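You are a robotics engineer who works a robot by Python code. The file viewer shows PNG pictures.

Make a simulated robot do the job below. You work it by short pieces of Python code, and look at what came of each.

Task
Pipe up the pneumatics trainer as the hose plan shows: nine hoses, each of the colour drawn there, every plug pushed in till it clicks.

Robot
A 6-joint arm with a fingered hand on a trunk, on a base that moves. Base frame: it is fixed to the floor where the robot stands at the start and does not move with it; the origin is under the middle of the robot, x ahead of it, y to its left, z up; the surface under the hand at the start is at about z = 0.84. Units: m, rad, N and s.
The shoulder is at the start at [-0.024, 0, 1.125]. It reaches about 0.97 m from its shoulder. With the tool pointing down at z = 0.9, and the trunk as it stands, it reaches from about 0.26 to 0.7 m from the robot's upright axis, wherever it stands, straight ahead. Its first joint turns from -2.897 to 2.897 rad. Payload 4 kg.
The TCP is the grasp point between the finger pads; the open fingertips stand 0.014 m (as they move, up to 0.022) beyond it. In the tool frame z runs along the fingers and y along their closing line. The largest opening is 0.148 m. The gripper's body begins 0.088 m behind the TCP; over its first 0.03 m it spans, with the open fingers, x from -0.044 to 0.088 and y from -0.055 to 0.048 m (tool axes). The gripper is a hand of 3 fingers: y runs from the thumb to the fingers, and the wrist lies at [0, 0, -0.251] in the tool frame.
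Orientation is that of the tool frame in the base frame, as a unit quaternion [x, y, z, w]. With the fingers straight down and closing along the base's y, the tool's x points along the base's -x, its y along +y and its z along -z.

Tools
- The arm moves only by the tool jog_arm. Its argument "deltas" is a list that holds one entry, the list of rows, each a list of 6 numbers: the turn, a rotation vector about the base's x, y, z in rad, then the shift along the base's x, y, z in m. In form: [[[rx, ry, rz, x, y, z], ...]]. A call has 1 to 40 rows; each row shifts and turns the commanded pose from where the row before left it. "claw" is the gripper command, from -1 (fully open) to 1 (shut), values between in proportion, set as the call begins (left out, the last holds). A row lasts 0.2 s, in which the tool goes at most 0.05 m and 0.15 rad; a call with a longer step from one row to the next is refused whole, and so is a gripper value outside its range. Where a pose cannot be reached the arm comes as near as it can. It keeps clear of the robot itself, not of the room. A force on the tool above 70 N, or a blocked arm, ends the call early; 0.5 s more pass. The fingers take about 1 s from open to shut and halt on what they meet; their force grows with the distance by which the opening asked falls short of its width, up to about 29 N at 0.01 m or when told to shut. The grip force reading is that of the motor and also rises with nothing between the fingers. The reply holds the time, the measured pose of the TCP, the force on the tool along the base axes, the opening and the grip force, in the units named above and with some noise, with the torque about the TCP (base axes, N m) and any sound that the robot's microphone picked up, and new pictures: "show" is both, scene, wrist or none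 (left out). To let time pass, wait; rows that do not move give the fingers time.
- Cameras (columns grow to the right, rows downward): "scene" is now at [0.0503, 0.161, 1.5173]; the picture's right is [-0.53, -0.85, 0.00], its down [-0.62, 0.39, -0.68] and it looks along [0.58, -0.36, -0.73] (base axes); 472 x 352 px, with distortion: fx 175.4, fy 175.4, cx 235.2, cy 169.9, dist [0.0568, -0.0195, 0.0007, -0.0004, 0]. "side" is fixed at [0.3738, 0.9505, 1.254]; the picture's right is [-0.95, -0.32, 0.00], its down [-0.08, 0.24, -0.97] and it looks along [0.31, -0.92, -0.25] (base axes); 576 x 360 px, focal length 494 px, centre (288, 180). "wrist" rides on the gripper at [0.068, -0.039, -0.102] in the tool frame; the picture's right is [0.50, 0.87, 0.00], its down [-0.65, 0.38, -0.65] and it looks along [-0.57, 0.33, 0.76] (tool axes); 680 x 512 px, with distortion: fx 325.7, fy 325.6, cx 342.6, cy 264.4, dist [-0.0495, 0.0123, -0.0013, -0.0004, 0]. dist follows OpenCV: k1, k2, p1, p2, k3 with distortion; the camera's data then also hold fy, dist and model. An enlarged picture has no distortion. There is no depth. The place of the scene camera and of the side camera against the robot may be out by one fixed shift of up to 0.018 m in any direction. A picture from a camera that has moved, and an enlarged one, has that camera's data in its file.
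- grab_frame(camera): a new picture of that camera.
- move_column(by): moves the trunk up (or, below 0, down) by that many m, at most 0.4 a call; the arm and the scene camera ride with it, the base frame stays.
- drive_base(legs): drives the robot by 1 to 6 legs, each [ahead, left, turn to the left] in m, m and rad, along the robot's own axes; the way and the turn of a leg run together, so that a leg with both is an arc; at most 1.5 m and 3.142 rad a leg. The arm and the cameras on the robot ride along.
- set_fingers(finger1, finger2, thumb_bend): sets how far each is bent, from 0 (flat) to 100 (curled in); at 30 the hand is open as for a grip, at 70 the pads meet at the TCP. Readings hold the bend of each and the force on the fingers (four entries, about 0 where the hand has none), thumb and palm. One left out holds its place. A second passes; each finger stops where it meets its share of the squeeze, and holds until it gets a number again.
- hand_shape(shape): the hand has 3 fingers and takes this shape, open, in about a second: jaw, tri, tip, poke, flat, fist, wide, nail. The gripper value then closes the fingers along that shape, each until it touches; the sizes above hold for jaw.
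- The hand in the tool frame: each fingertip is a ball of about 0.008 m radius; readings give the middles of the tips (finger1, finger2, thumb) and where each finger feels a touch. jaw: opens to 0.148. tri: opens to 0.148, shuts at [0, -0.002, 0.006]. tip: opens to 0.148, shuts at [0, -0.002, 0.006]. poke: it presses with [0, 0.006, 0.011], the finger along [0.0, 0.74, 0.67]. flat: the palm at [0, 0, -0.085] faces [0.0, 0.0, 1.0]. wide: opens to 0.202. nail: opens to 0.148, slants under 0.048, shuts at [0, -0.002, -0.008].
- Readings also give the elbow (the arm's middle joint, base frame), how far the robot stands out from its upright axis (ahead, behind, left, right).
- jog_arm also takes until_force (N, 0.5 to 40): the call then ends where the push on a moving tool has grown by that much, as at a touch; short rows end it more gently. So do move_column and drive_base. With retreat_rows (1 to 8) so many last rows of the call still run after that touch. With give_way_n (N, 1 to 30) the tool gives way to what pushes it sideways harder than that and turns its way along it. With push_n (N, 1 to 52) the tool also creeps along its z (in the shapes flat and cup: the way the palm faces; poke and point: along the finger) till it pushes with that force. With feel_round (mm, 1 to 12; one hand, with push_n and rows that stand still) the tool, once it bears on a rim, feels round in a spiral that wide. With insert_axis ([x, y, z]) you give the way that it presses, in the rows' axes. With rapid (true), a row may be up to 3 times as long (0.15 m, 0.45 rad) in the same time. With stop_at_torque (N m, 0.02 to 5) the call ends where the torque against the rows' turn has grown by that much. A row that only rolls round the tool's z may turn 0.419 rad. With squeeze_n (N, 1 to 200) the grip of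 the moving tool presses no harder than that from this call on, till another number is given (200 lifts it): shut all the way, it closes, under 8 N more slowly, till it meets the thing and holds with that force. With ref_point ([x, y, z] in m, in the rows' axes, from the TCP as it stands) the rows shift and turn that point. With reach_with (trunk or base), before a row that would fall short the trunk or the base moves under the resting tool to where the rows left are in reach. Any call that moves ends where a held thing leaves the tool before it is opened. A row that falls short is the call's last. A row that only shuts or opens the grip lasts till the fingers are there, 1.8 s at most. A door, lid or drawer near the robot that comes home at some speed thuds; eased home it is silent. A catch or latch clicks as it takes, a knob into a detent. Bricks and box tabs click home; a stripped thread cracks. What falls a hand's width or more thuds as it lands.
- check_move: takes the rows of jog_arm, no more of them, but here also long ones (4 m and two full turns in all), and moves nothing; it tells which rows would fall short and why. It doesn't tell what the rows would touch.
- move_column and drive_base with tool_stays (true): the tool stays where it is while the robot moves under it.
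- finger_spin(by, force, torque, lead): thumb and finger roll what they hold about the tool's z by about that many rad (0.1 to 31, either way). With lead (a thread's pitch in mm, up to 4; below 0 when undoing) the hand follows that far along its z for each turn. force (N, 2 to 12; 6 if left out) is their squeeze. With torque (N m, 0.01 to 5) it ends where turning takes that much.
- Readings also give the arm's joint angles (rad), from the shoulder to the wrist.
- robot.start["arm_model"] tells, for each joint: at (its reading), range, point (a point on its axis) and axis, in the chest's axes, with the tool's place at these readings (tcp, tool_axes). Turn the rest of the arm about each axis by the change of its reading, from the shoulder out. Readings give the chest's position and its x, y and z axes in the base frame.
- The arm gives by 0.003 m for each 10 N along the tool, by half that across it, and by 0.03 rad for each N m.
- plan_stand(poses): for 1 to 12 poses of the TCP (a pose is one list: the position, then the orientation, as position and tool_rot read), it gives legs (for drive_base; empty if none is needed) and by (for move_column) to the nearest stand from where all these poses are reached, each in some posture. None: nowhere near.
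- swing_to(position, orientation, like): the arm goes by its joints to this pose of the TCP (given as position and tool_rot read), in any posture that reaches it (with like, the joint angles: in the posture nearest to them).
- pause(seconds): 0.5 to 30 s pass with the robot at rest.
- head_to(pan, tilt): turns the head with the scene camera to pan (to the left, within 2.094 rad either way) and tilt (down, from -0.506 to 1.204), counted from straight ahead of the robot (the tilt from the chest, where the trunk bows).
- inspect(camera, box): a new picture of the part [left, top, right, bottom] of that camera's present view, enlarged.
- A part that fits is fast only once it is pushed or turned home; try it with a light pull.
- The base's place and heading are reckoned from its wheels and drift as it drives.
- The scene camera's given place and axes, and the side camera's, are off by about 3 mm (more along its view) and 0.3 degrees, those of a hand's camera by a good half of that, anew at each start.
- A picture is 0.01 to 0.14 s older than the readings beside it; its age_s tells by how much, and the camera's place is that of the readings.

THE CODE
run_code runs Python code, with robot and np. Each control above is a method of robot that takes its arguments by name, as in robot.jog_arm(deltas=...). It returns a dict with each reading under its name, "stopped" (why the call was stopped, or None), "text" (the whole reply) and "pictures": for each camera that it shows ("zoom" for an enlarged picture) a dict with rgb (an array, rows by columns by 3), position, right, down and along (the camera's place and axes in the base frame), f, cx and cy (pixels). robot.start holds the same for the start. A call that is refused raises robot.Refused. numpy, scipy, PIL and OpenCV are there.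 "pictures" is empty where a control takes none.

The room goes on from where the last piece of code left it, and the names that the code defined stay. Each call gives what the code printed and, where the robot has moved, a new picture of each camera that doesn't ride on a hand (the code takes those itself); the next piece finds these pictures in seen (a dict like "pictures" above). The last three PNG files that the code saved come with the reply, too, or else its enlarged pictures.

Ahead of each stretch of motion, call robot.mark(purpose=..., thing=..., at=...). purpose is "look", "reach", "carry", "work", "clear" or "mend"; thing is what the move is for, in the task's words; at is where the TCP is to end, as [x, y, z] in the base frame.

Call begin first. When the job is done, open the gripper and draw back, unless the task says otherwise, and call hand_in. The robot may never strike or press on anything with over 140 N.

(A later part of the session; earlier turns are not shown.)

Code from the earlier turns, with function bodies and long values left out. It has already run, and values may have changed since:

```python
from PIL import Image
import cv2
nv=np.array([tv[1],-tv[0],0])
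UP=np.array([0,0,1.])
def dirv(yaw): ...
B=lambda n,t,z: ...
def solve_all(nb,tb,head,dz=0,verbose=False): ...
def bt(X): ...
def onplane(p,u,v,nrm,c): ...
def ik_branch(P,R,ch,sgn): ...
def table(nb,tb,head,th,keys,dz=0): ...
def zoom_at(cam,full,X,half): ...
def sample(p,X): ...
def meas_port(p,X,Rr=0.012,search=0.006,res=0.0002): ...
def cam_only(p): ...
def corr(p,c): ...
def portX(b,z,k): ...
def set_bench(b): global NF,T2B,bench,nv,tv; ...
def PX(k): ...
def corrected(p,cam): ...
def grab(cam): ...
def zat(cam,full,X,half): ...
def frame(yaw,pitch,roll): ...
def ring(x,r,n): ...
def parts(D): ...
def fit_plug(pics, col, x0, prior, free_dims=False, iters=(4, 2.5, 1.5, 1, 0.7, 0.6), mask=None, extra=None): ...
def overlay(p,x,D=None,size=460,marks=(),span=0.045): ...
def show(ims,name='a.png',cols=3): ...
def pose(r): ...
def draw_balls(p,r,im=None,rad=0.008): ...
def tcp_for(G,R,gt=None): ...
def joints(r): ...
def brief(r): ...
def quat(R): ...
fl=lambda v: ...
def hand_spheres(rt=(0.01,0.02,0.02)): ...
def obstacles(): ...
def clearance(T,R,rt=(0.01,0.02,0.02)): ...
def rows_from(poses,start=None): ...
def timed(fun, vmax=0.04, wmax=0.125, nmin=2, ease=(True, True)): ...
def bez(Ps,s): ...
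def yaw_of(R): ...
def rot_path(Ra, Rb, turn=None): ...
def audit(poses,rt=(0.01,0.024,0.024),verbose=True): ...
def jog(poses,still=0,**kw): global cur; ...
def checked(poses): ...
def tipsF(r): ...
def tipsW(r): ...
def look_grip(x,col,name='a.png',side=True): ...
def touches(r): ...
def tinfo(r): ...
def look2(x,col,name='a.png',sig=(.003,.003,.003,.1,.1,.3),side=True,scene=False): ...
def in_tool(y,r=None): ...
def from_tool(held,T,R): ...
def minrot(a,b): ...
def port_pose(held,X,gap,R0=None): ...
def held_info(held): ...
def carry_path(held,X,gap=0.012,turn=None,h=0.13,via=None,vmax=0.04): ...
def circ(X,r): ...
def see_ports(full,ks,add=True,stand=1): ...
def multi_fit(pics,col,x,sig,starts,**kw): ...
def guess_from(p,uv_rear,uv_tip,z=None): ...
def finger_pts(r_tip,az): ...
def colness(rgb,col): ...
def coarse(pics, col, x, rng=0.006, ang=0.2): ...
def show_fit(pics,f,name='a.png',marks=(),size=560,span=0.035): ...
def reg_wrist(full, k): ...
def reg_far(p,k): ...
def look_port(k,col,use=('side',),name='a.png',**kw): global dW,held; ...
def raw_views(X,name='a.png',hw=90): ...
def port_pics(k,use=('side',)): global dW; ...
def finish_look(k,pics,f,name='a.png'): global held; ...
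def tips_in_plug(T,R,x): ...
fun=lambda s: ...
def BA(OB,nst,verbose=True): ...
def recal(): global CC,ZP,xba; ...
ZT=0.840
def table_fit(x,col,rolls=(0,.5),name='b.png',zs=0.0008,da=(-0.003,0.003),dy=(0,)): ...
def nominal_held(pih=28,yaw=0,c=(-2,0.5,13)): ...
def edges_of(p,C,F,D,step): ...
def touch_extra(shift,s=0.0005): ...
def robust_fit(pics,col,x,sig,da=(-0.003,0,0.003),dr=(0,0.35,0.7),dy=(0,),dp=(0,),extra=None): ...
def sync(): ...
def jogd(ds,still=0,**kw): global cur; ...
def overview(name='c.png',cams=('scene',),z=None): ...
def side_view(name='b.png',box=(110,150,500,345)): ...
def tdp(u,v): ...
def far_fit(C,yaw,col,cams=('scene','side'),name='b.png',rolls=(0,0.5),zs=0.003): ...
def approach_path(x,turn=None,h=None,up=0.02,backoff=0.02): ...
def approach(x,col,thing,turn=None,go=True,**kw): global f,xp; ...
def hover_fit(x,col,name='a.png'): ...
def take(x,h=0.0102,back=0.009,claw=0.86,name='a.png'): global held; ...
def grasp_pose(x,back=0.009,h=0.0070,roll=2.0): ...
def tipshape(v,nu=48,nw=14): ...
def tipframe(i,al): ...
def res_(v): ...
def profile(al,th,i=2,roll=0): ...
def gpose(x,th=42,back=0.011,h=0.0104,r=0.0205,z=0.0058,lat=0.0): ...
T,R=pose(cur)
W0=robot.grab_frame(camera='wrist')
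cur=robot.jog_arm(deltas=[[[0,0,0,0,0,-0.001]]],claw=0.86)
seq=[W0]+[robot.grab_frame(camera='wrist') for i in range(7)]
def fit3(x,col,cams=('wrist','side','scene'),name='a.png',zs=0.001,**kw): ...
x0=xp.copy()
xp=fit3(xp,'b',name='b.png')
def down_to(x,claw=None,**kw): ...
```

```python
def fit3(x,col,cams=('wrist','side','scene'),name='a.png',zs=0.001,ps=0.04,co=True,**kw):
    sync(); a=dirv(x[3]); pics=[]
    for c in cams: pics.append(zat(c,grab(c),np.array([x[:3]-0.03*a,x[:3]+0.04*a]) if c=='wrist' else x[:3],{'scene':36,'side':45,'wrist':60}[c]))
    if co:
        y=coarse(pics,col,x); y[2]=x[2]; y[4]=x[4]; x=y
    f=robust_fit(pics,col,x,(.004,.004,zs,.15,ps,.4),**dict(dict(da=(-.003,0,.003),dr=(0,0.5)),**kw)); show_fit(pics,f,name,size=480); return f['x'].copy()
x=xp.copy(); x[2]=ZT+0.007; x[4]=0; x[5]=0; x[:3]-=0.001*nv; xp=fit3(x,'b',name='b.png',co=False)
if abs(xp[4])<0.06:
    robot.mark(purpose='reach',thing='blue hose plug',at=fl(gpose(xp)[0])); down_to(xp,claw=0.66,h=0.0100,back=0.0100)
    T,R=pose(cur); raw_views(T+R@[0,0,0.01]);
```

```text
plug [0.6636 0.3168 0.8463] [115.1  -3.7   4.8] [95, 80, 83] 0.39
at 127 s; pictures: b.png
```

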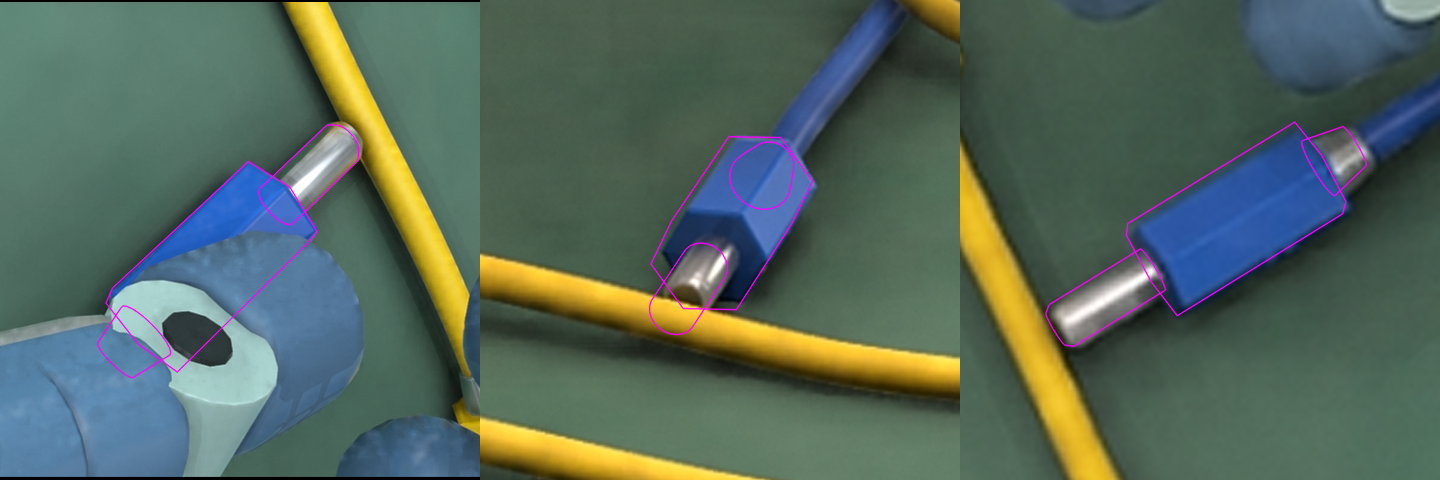

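```python
xp=np.r_[B(0.6632,0.3165,ZT+0.007),np.radians(117),0,0]
robot.mark(purpose='reach',thing='blue hose plug',at=fl(gpose(xp)[0])); down_to(xp,claw=0.66,h=0.0100,back=0.0100)
T,R=pose(cur); raw_views(T+R@[0,0,0.01]);
```

```text
audit {'n': 5.0, 'err': 0.0, 'lim': 0.492, 'j5': 1.152, 'dq': 0.02, 'box': 0.033, 'table': -0.002} q_end [ 0.24  0.9   1.42 -2.35 -1.15  1.76]
t 127.9 stopped None TCP [0.6658 0.312  0.8619] F [-0.  -0.4  0.8] q [ 0.24  0.9   1.41 -2.35 -1.15  1.76]
  bend [63.0, 63.0, 63.0] ff [0.1, 0.0, 0.0, 0.0, 0.4, 0.1] gf 0.1 tips [[0.0169, 0.01, 0.0057], [-0.017, 0.0093, 0.0057], [0.0009, -0.0204, 0.0062]]
  >> touch: [-, -, [-0.0046, -0.0216, 0.0151]]
  >> joints allow a turn about the tool's z of: [1.222, -4.712]
  miss mm [-0.2  1.1  0.7] mrad [-2.  -0.6  2. ]
  touch th [-14.8  16.4  15.1] h 0.8
[[13.6, 0.5, 24.1], [-8.5, -15.9, 4.2], [-7.7, 18.8, 4.3]] h [31.1 11.2 11.3]
at 128 s; pictures: scene, side, a.png
```

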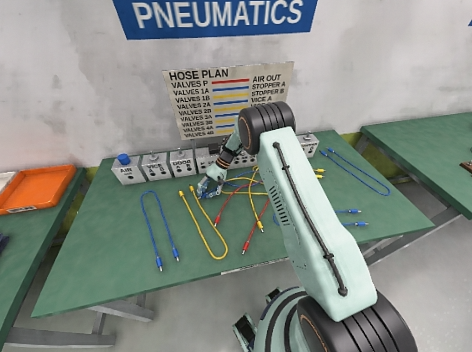

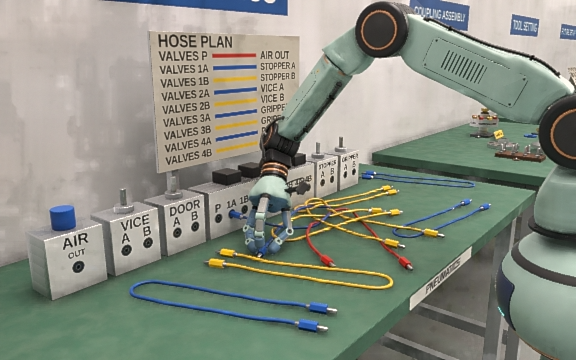

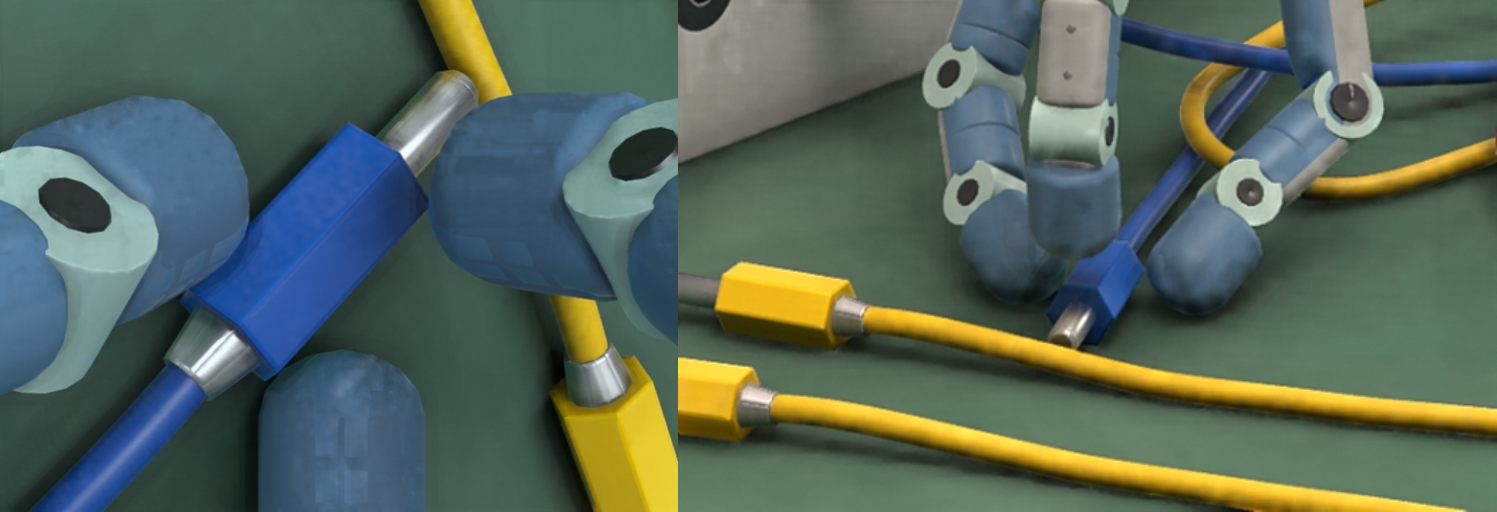

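```python
jogd([(0,0,-1.0)])
cur=robot.set_fingers(finger2=67,thumb_bend=67); brief(cur); tinfo(cur); sync()
print(tips_in_plug(*pose(cur),xp).round(1).tolist(),'h',((tipsW(cur)[:,2]-ZT)*1e3).round(1))
T,R=pose(cur); raw_views(T+R@[0,0,0.01]);
```

```text
t 128.3 stopped None TCP [0.6658 0.3118 0.8616] F [0.1 1.  2.5] q [ 0.24  0.9   1.41 -2.35 -1.15  1.76]
  bend [63.0, 63.0, 63.0] ff [0.0, 0.1, 0.0, 0.1, 1.8, 0.0] gf 0.0 tips [[0.0169, 0.01, 0.0057], [-0.017, 0.0093, 0.0057], [0.0009, -0.0204, 0.0062]]
  >> touch: [-, -, [-0.0058, -0.0207, 0.0149]]
  >> joints allow a turn about the tool's z of: [1.222, -4.712]
  touch th [-15.4  15.   14.9] h 0.2
  moved [-0.  -0.3 -0.3]
t 129.5 stopped None TCP [0.6667 0.3114 0.8611] F [-0.1  0.9  2.6] q [ 0.24  0.9   1.41 -2.35 -1.15  1.76]
  bend [63.0, 71.0, 61.0] ff [0.0, 6.0, 0.1, 0.0, 5.1, 0.0] gf 5.6 tips [[0.0169, 0.01, 0.0057], [-0.0084, 0.0006, 0.003], [0.0002, -0.0206, 0.0044]]
  >> mean force: [-0.39, -0.45, 1.84]
  >> touch: [-, [-0.008, -0.0037, 0.0068], [-0.0026, -0.0167, 0.0057]]
  touch f2 [-8.8 -0.8  6.8] h 10.2
  touch th [-10.6  13.2   5.7] h 9.8
[[13.2, -0.5, 21.9], [-8.4, -5.1, 6.1], [-9.9, 17.6, 2.9]] h [28.9 13.1  9.9]
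at 129 s; pictures: scene, side, a.png
```

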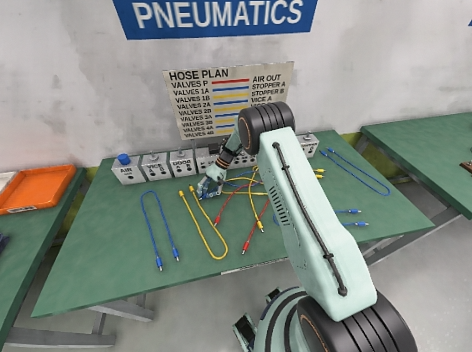

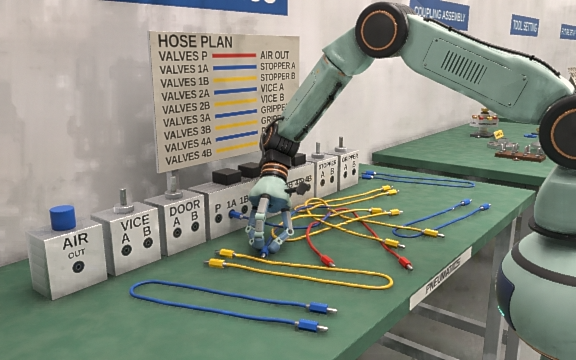

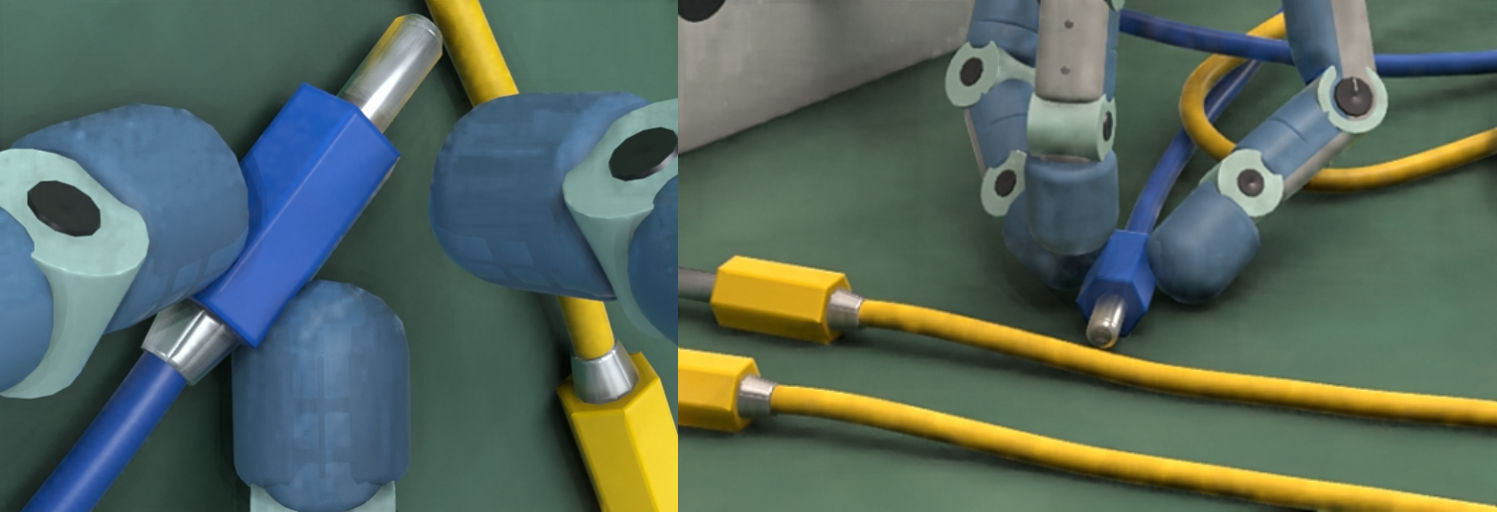

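```python
robot.mark(purpose='carry',thing='blue hose plug',at=fl(PX('SA')-0.05*nv))
jogd([(0,0,4),(0,0,6)],still=4)
T,R=pose(cur); raw_views(T+R@[0,0,0.01]);
```

```text
t 130.7 stopped None TCP [0.6658 0.312  0.87  ] F [-0.5 -0.5  0.1] q [ 0.24  0.88  1.42 -2.35 -1.16  1.77]
  bend [63.0, 71.0, 60.0] ff [0.0, 5.2, 0.0, 0.1, 4.8, 0.1] gf 4.8 tips [[0.0169, 0.01, 0.0057], [-0.0088, -0.0007, 0.0033], [0.0002, -0.0221, 0.004]]
  >> mean force: [0.04, 0.14, -0.07]
  >> touch: [-, [-0.0088, -0.0049, 0.0075], [-0.0034, -0.0177, 0.0056]]
  >> joints allow a turn about the tool's z of: [1.222, -4.712]
  touch f2 [-10.1  -0.2   7.5] h 17.7
  touch th [-11.8  13.6   5.6] h 18.0
  moved [-0.1 -1.  10.3]
at 131 s; pictures: scene, side, a.png
```

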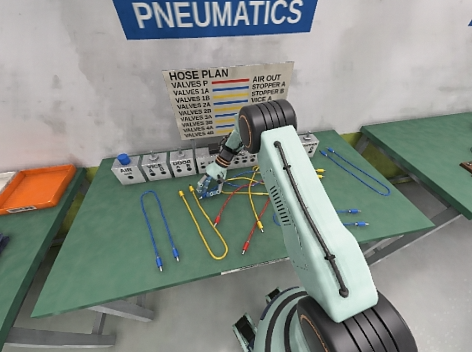

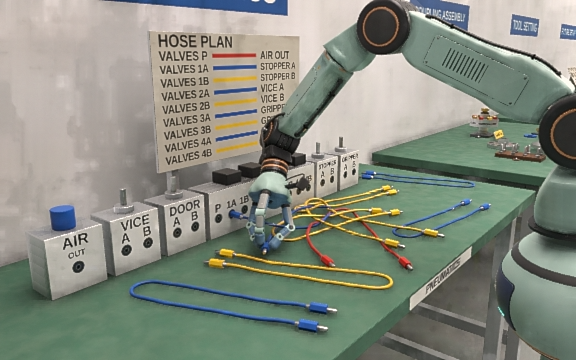

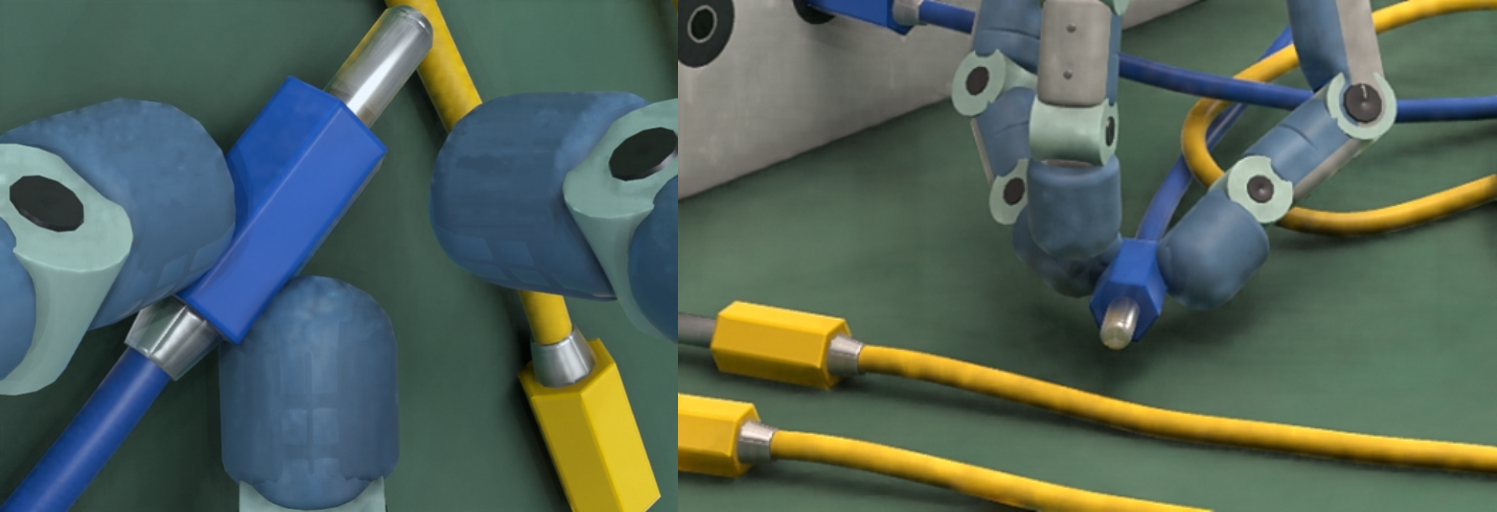

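```python
T,R=pose(cur); Xv=T+R@[0,0,0.01]
def two(): 
    ps=[zat('wrist',grab('wrist'),Xv,90),zat('side',grab('side'),Xv,30)]
    return [cv2.resize(p['rgb'],(int(p['rgb'].shape[1]*400/p['rgb'].shape[0]),400))[:, :640] for p in ps]
i0=two()
cur=robot.pause(seconds=1.5); brief(cur); tinfo(cur); i1=two()
jog([],still=5,claw=0.86); tinfo(cur); sync(); print(tipsF(cur).round(1).tolist()); i2=two()
Image.fromarray(np.concatenate([np.concatenate(i,1) for i in (i0,i1,i2)],0)).save('a.png')
```

```text
t 132.2 stopped None TCP [0.6659 0.312  0.87  ] F [-0.4 -0.6 -0.1] q [ 0.24  0.88  1.42 -2.35 -1.16  1.77]
  bend [63.0, 71.0, 60.0] ff [0.0, 5.2, 0.1, 0.1, 4.8, 0.0] gf 5.3 tips [[0.0169, 0.01, 0.0057], [-0.0088, -0.0007, 0.0033], [0.0002, -0.0221, 0.004]]
  >> mean force: [-0.04, -0.02, 0.01]
  >> touch: [-, [-0.0081, -0.0049, 0.0078], [-0.0036, -0.0183, 0.0061]]
  touch f2 [-9.5  0.2  7.8] h 17.9
  touch th [-12.3  14.    6.1] h 17.3
t 133.7 stopped None TCP [0.6653 0.3104 0.8707] F [0.7 0.1 2.8] q [ 0.24  0.88  1.42 -2.35 -1.16  1.77]
  bend [70.0, 70.0, 67.0] ff [0.0, 0.0, 0.0, 0.1, 2.8, 0.1] gf 0.0 tips [[0.0092, 0.005, 0.0052], [-0.0077, 0.0039, 0.0056], [0.0, -0.0117, 0.0038]]
  >> mean force: [0.02, -0.02, 0.3]
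  >> touch: [-, -, [-0.0048, -0.012, 0.0131]]
  >> joints allow a turn about the tool's z of: [1.222, -4.712]
  touch th [-10.2   8.   13.1] h 14.2
[[10.5, 0.3, 5.2], [-4.7, -7.2, 5.6], [-5.9, 10.1, 3.8]]
at 134 s; pictures: scene, side, a.png
```

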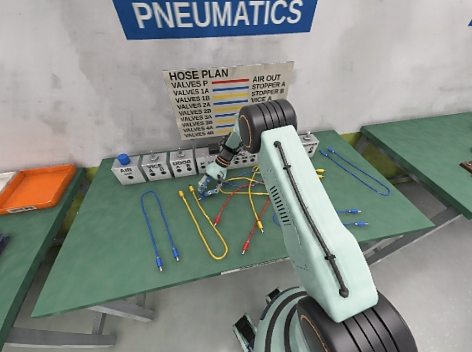

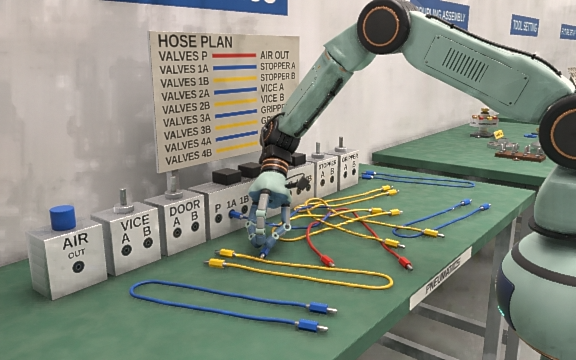

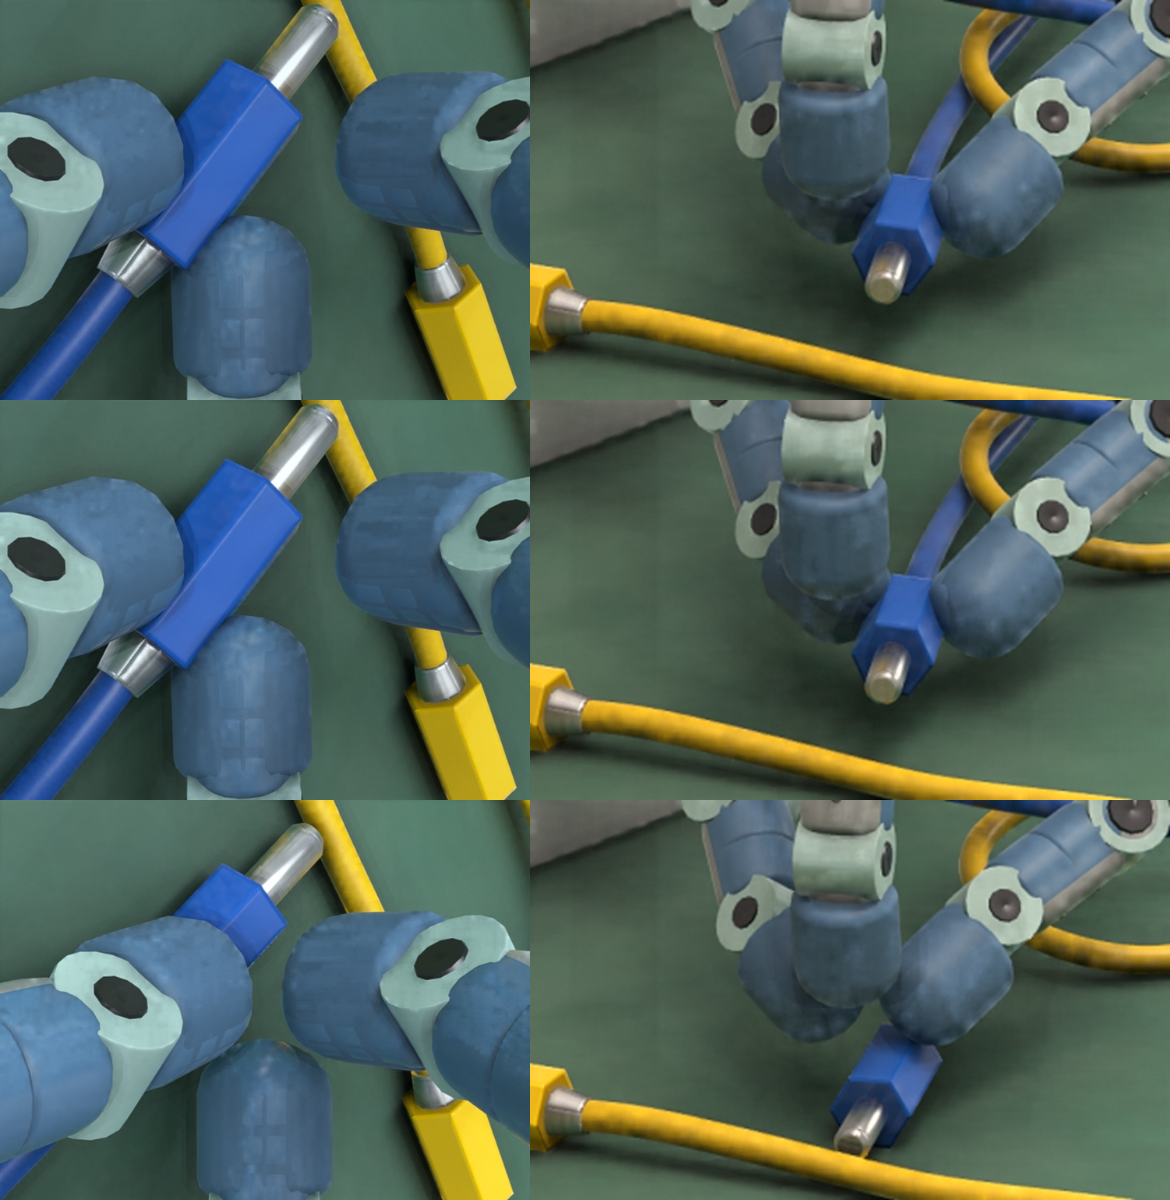

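```python
Ta,Ra=pose(cur); Tn,Rn=gpose(xp,th=27,back=0.012,h=0.040,r=0.024)
rp_=rot_path(Ra,Rn); ps=timed(lambda s:(bez([Ta,Ta+0.012*UP,Tn],s),rp_(s)),vmax=0.02,nmin=3); audit(ps)
robot.mark(purpose='mend',thing='blue hose plug',at=fl(Tn)); jog(ps,claw=0.57)
cur=robot.set_fingers(finger1=70,finger2=61,thumb_bend=61); brief(cur); sync(); print(tipsF(cur).round(1).tolist())
x=xp.copy(); xp=fit3(x,'b',name='b.png')
```

```text
audit {'n': 4.0, 'err': 0.0, 'lim': 0.305, 'j5': 0.974, 'dq': 0.078, 'box': 0.05, 'table': 0.013} q_end [ 0.15  0.73  1.52 -2.56 -0.97  1.97]
t 135.0 stopped None TCP [0.6639 0.3147 0.8891] F [-0.9  0.9  0. ] q [ 0.15  0.74  1.52 -2.55 -0.97  1.96]
  bend [62.0, 61.0, 61.0] ff [0.0, 0.1, 0.0, 0.0, 0.0, 0.1] gf 0.0 tips [[0.0211, 0.0116, 0.0053], [-0.0207, 0.0114, 0.0058], [-0.0005, -0.0235, 0.0063]]
  >> joints allow a turn about the tool's z of: [1.047, -4.887]
  miss mm [-1.1  1.7 -1.5] mrad [3.9 2.2 1.3]
t 135.9 stopped None TCP [0.664  0.3145 0.889 ] F [ 0.   0.8 -0.1] q [ 0.15  0.74  1.52 -2.55 -0.97  1.96]
  bend [70.0, 61.0, 61.0] ff [0.1, 0.0, 0.0, 0.0, 0.0, 0.1] gf 0.2 tips [[0.0078, 0.0039, 0.0062], [-0.0207, 0.0114, 0.0058], [0.0006, -0.0252, 0.0064]]
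  >> mean force: [-0.35, 0.07, 0.07]
[[8.7, 0.5, 6.2], [-12.2, -20.2, 5.8], [-12.1, 22.1, 6.4]]
plug [0.6576 0.3165 0.8464] [114.7  -3.8  -0.1] [112, 104, 75] 0.38
at 136 s; pictures: scene, side, b.png
```

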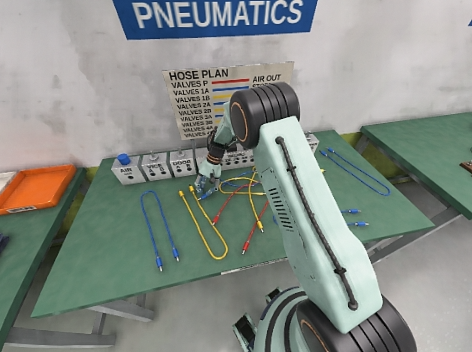

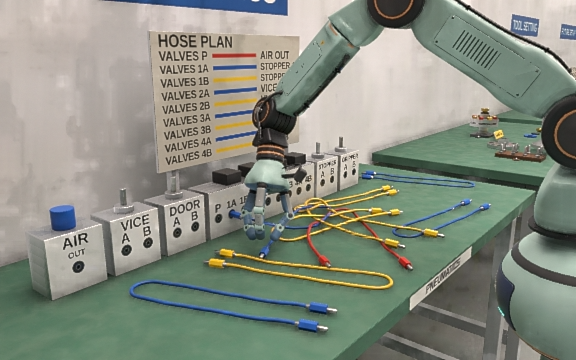

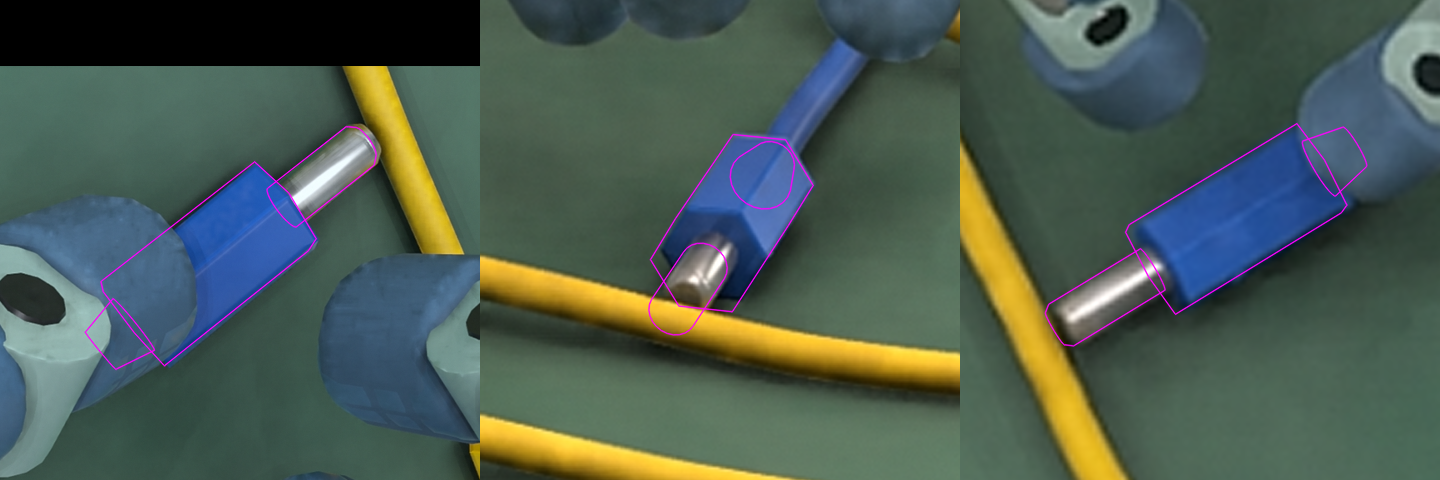

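```python
x=xp.copy(); x[2]=ZT+0.007; x[4]=0; xp=fit3(x,'b',name='b.png',co=False,ps=0.004,zs=0.0003,da=(0,),dr=(0,))
robot.mark(purpose='reach',thing='blue hose plug',at=fl(gpose(xp,th=27)[0])); down_to(xp,th=27,h=0.0104,back=0.0125,r=0.0243,lat=0.002)
T,R=pose(cur); raw_views(T+R@[0,0,0.01]);
```

```text
plug [0.6576 0.3167 0.8466] [116.4  -0.4   2.7] [124, 103, 75] 0.4
audit {'n': 4.0, 'err': 0.0, 'lim': 0.319, 'j5': 0.913, 'dq': 0.026, 'box': 0.072, 'table': -0.0} q_end [ 0.15  0.77  1.55 -2.52 -0.91  1.93]
t 137.2 stopped None TCP [0.6568 0.3119 0.8648] F [-0.5 -0.9  8.4] q [ 0.15  0.77  1.55 -2.53 -0.91  1.93]
  bend [70.0, 61.0, 61.0] ff [9.2, 0.0, 0.0, 0.0, 0.1, 0.1] gf 4.2 tips [[0.0078, 0.0039, 0.0062], [-0.0207, 0.0114, 0.0058], [0.0006, -0.0252, 0.0064]]
  >> touch: [[0.0058, 0.0042, 0.0149], -, -]
  >> joints allow a turn about the tool's z of: [1.047, -4.887]
  miss mm [-0.9 -0.1  3.7] mrad [-0.7 -5.5  0.1]
  touch f1 [ 7.1 -0.7 14.9] h 14.7
[[5.0, 3.4, 16.1], [-13.9, -17.4, 7.1], [-13.5, 25.0, 6.5]] h [22.7 13.7 13.1]
at 137 s; pictures: scene, side, b.png, a.png
```

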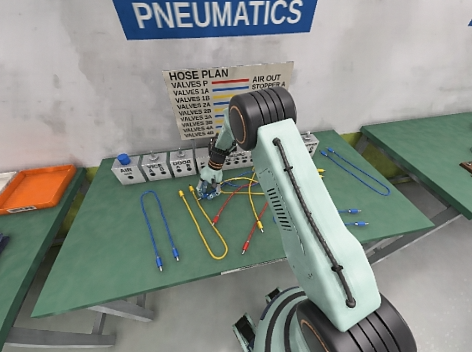

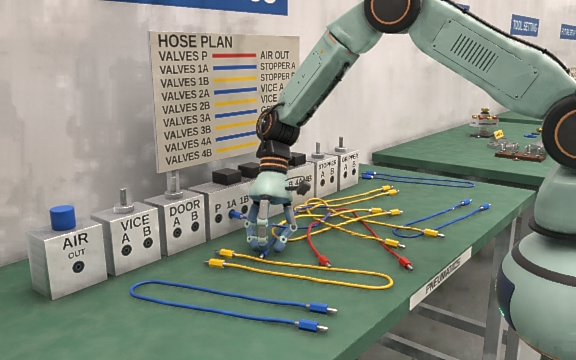

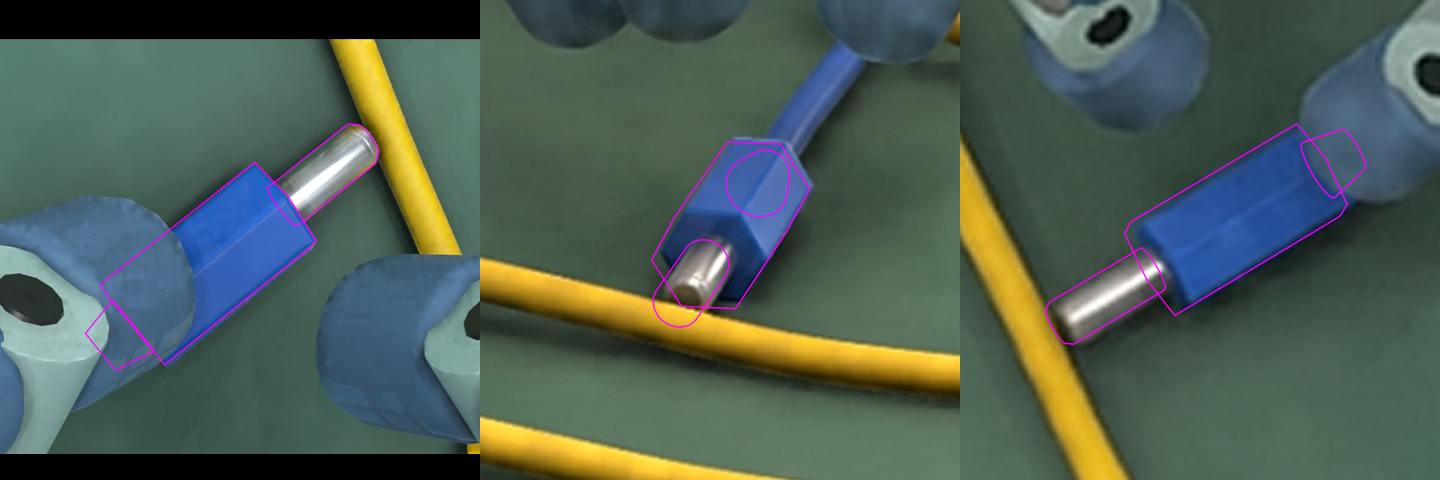

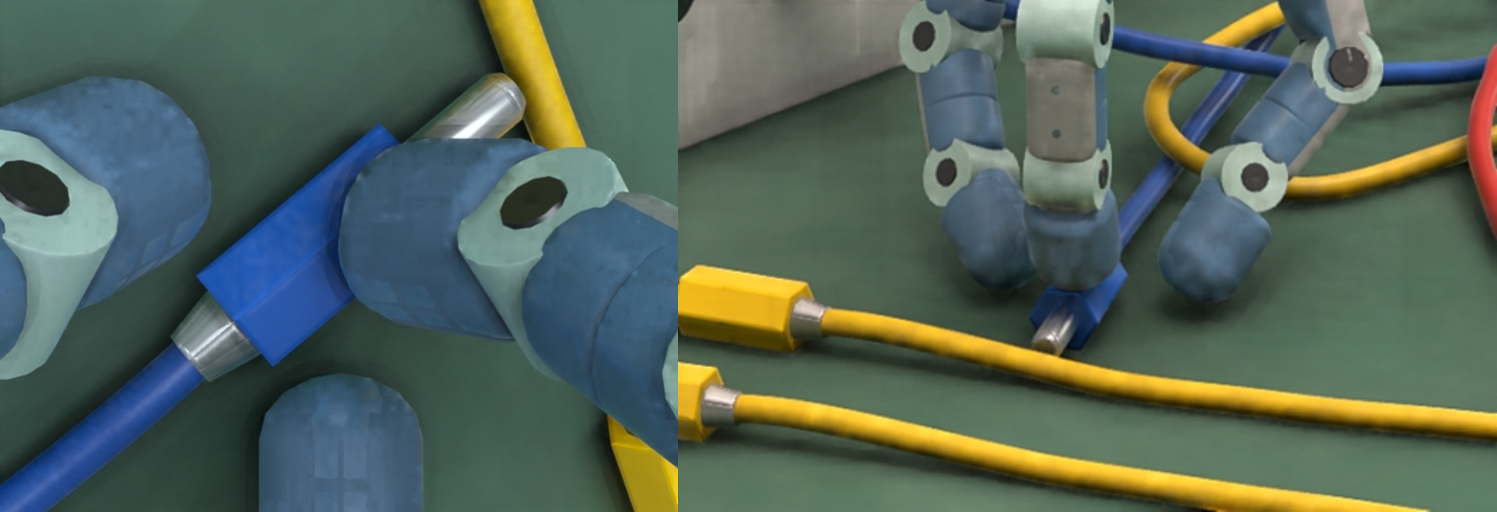

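```python
cur=robot.set_fingers(finger1=67); brief(cur); tinfo(cur); sync()
print(tips_in_plug(*pose(cur),xp).round(1).tolist(),'h',((tipsW(cur)[:,2]-ZT)*1e3).round(1))
T,R=pose(cur); raw_views(T+R@[0,0,0.01]);
```

```text
t 138.6 stopped None TCP [0.6572 0.3112 0.8623] F [ 0.1 -0.7  2.4] q [ 0.15  0.77  1.55 -2.53 -0.91  1.94]
  bend [67.0, 61.0, 62.0] ff [0.9, 0.1, 0.0, 0.0, 2.2, 0.1] gf 1.5 tips [[0.0124, 0.007, 0.0068], [-0.0207, 0.0114, 0.0058], [-0.0008, -0.0242, 0.0057]]
  >> mean force: [-0.35, -0.37, 4.37]
  >> touch: [[0.0095, 0.0069, 0.0143], -, [-0.0051, -0.0257, 0.0143]]
  touch f1 [11.7 -1.2 14.3] h 14.8
  touch th [-17.3  19.7  14.3] h 1.8
[[9.2, 2.2, 15.1], [-14.9, -18.2, 4.2], [-15.5, 22.6, 4.1]] h [21.7 10.8 10.6]
at 139 s; pictures: scene, side, a.png
```

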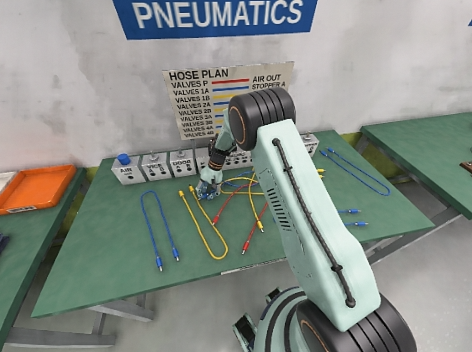

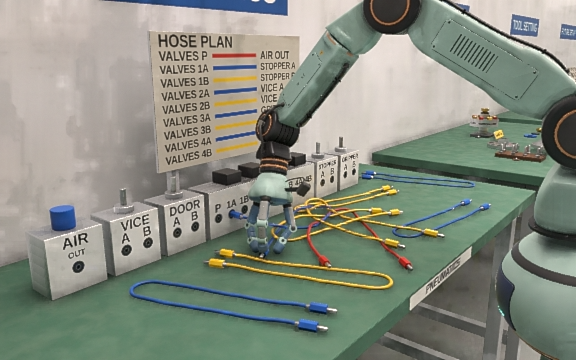

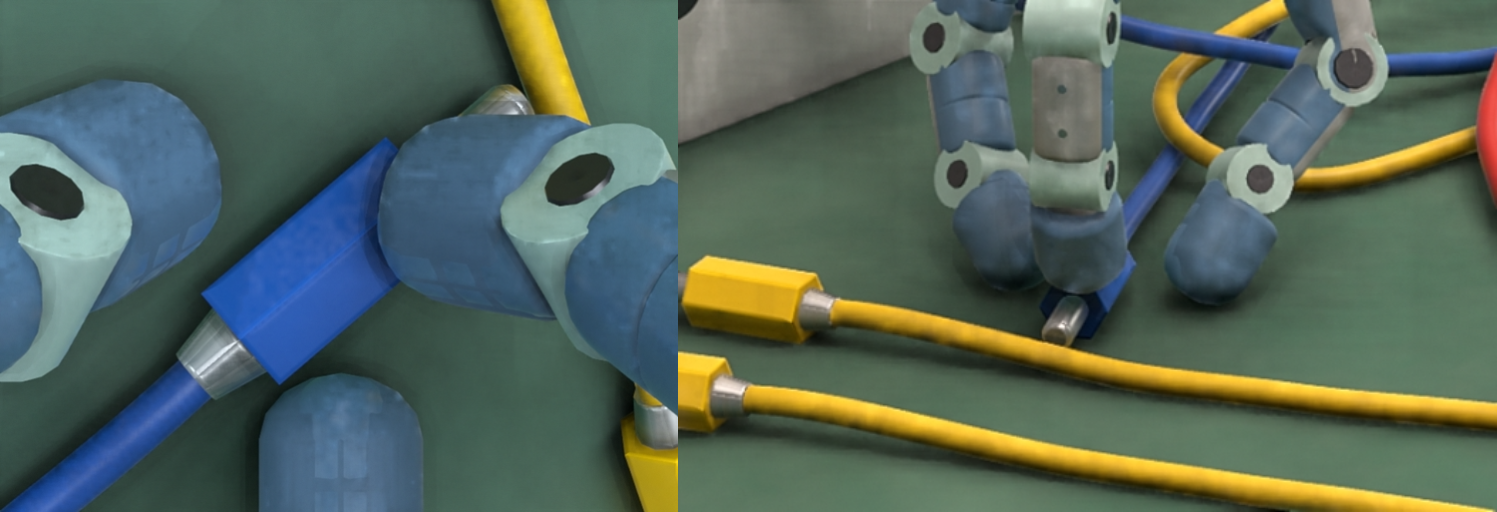

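```python
def jrows(rows,still=0,**kw):
    global cur
    T0=pose(cur)[0]; cur=robot.jog_arm(deltas=[[fl(r) for r in rows]+[[0.]*6]*still],**kw); brief(cur); tinfo(cur); sync(); print('  moved',(bt(pose(cur)[0]-T0)*1e3).round(1))
a=dirv(xp[3]); l=np.cross(UP,a)
robot.mark(purpose='work',thing='blue hose plug',at=fl(pose(cur)[0]+0.005*l))
jrows([np.r_[0.052*l,0.0015*a-0.0004*UP],np.r_[0,0,0,0.0025*l],np.r_[0,0,0,0.0025*l]])
print(tips_in_plug(*pose(cur),xp).round(1).tolist(),'h',((tipsW(cur)[:,2]-ZT)*1e3).round(1))
T,R=pose(cur); raw_views(T+R@[0,0,0.01]);
```

```text
t 139.7 stopped None TCP [0.6539 0.3096 0.861 ] F [-0.4  0.4  3.4] q [ 0.13  0.74  1.59 -2.57 -0.86  1.97]
  bend [68.0, 61.0, 61.0] ff [3.5, 0.1, 0.0, 0.0, 0.0, 0.1] gf 1.8 tips [[0.0121, 0.0039, 0.0059], [-0.0207, 0.0114, 0.0058], [0.0, -0.0253, 0.0055]]
  >> touch: [[0.0086, 0.0063, 0.012], -, -]
  >> joints allow a turn about the tool's z of: [1.047, -4.887]
  touch f1 [10.6 -1.2 12. ] h 14.3
  moved [-4.6  0.5  0.1]
[[9.7, 8.6, 14.6], [-12.9, -14.4, 4.8], [-13.4, 27.8, 4.8]] h [21.2 11.4 11.4]
at 140 s; pictures: scene, side, a.png
```

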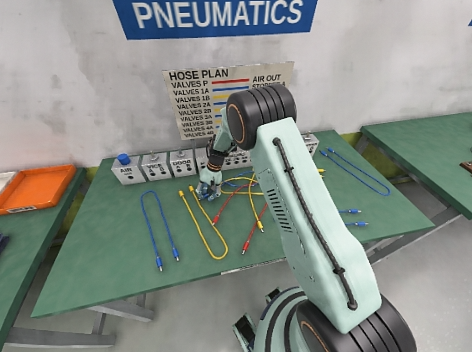

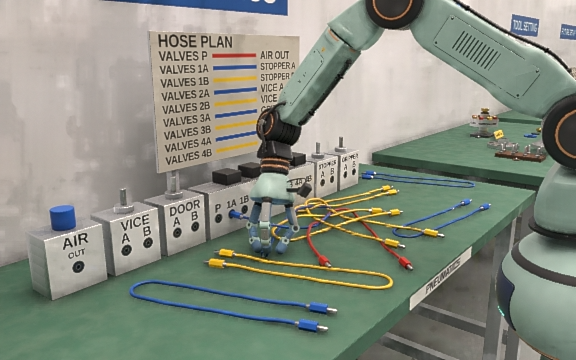

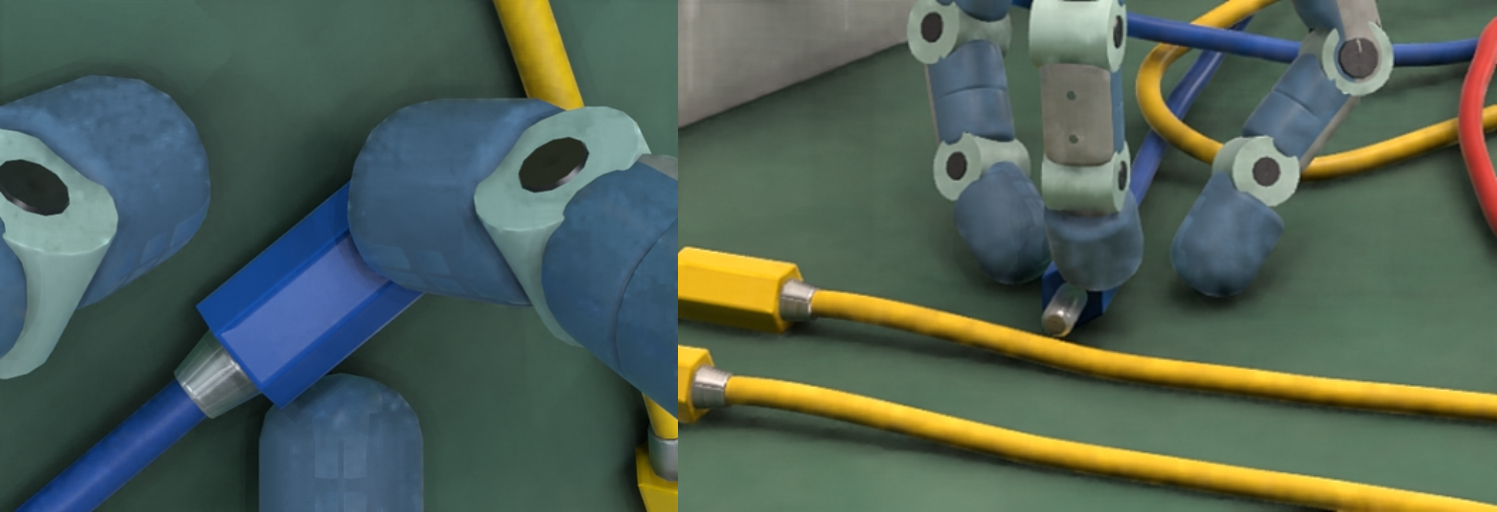

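```python
x=xp.copy(); x[:3]+=0.004*l+0.001*UP; x[5]=-0.5
y=fit3(x,'b',cams=('wrist','side'),name='b.png',co=False,ps=0.02,zs=0.0004,da=(0,),dr=(0,0.2,-0.2))
print('shift',(frame(xp[3],0,0).T@(y[:3]-xp[:3])*1e3).round(1),tips_in_plug(*pose(cur),y).round(1).tolist())
```

```text
plug [0.6577 0.3136 0.8479] [117.6  -0.3 -22.4] [99, 19] 0.37
shift [-2.9  1.3  1.3] [[12.7, 7.0, 13.3], [-10.3, -15.4, 3.5], [-10.0, 26.7, 3.5]]
at 140 s; pictures: b.png
```

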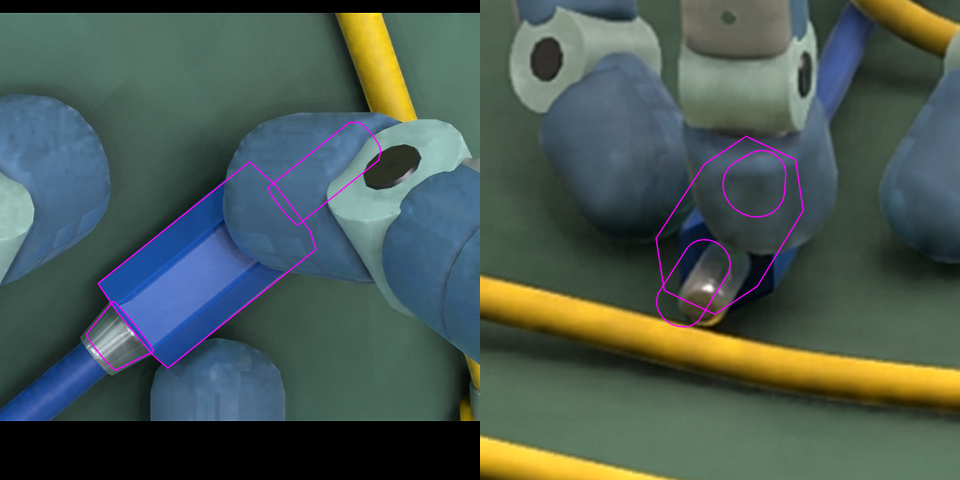

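```python
jrows([np.r_[0,0,0,-0.002*l-0.0005*UP]],still=4,claw=0.86); print(tipsF(cur).round(1).tolist(),'h',((tipsW(cur)[:,2]-ZT)*1e3).round(1))
T,R=pose(cur); raw_views(T+R@[0,0,0.01]);
```

```text
t 141.3 stopped None TCP [0.6541 0.3122 0.8604] F [-0.7  0.5  3.2] q [ 0.13  0.75  1.58 -2.57 -0.86  1.98]
  bend [71.0, 70.0, 63.0] ff [3.3, 1.0, 0.0, 0.0, 1.4, 0.0] gf 4.6 tips [[0.0058, 0.0035, 0.0037], [-0.0088, 0.006, 0.0031], [0.0003, -0.018, 0.0041]]
  >> mean force: [0.3, 1.74, 4.34]
  >> touch: [[0.0047, -0.0008, 0.0104], [-0.0057, 0.0008, 0.0055], [-0.0031, -0.0128, 0.0083]]
  >> joints allow a turn about the tool's z of: [1.047, -4.887]
  touch f1 [ 3.7  3.  10.4] h 12.4
  touch f2 [-4.5 -3.5  5.5] h 13.5
  touch th [-9.1  9.5  8.3] h 9.1
  moved [ 0.5  1.5 -2.4]
[[6.8, -0.1, 3.7], [-4.6, -9.6, 3.1], [-8.7, 15.7, 4.1]] h [18.5 14.5 11.9]
at 141 s; pictures: scene, side, a.png
```

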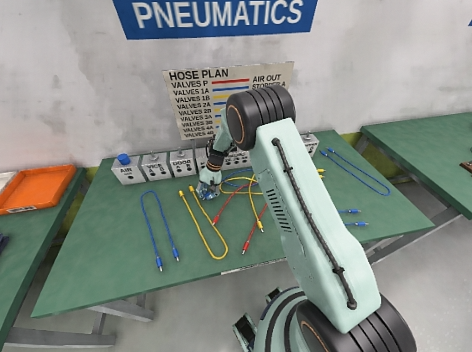

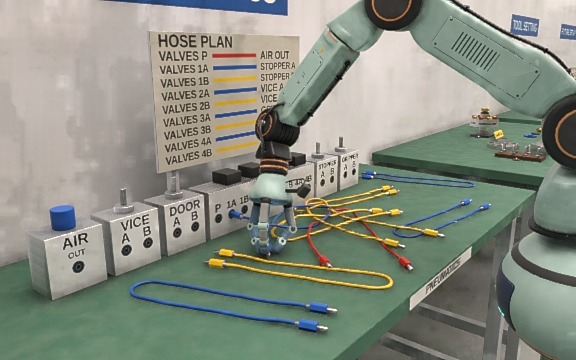

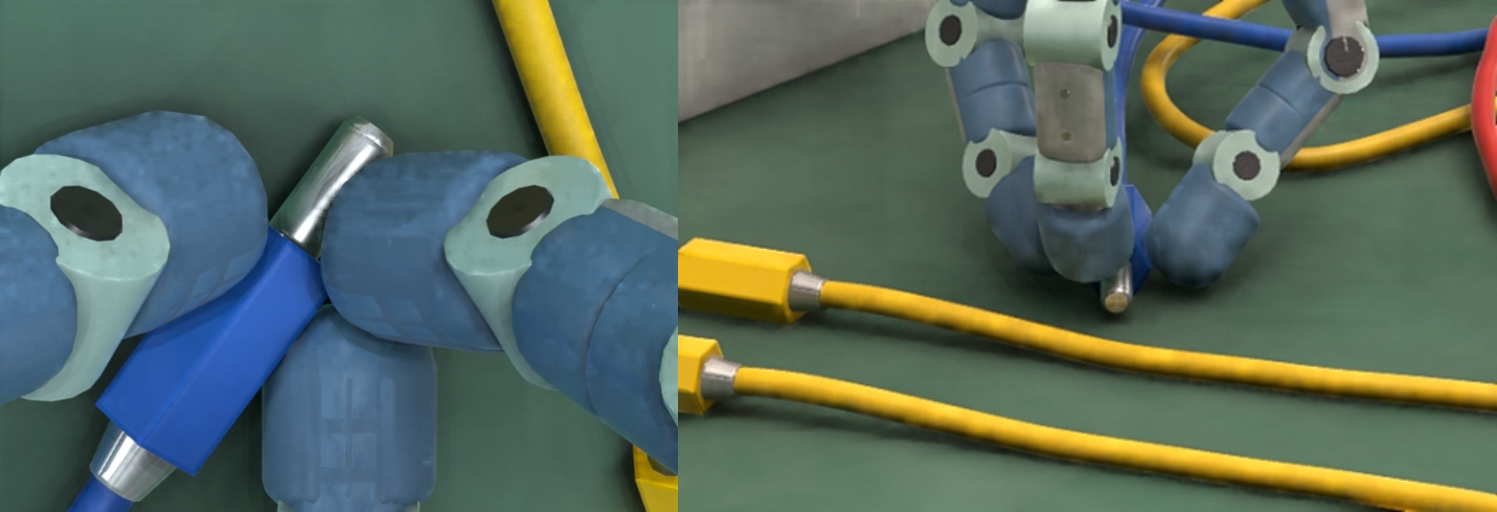

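```python
x=xp.copy(); x[:3]-=0.018*a
Ta,Ra=pose(cur); Tn,Rn=gpose(x,th=37,back=0.012,h=0.036,r=0.024)
rp_=rot_path(Ra,Rn); ps=timed(lambda s:(bez([Ta,Ta+0.022*UP,Tn],s),rp_(s)),vmax=0.02,nmin=3); audit(ps)
robot.mark(purpose='mend',thing='blue hose plug',at=fl(Tn)); jog(ps,claw=0.57)
cur=robot.set_fingers(finger1=70,finger2=61,thumb_bend=61); brief(cur); sync(); print(tipsF(cur).round(1).tolist())
raw_views(x[:3]);
```

```text
audit {'n': 4.0, 'err': 0.0, 'lim': 0.324, 'j5': 0.905, 'dq': 0.104, 'box': 0.062, 'table': 0.005} q_end [ 0.24  0.81  1.47 -2.42 -1.11  1.82]
t 142.5 stopped None TCP [0.6684 0.2948 0.8891] F [-1.1  0.3  0.4] q [ 0.24  0.8   1.46 -2.42 -1.12  1.82]
  bend [62.0, 62.0, 61.0] ff [0.0, 0.0, 0.0, 0.0, 0.0, 0.1] gf 0.1 tips [[0.0203, 0.0112, 0.0052], [-0.0197, 0.0119, 0.0057], [0.0005, -0.0229, 0.0046]]
  >> joints allow a turn about the tool's z of: [1.047, -4.712]
  miss mm [ 0.1 -0.6  1.2] mrad [-0.4  3.3  1.7]
t 143.4 stopped None TCP [0.6684 0.295  0.889 ] F [-0.2 -0.1  0.4] q [ 0.24  0.8   1.47 -2.42 -1.12  1.82]
  bend [70.0, 61.0, 61.0] ff [0.0, 0.0, 0.0, 0.0, 0.0, 0.1] gf 0.0 tips [[0.006, 0.0037, 0.0057], [-0.0218, 0.0127, 0.0058], [-0.0004, -0.0234, 0.0053]]
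  >> mean force: [-0.19, 0.06, 0.02]
[[7.0, -0.2, 5.7], [-12.5, -21.9, 5.8], [-12.0, 20.1, 5.3]]
at 143 s; pictures: scene, side, a.png
```

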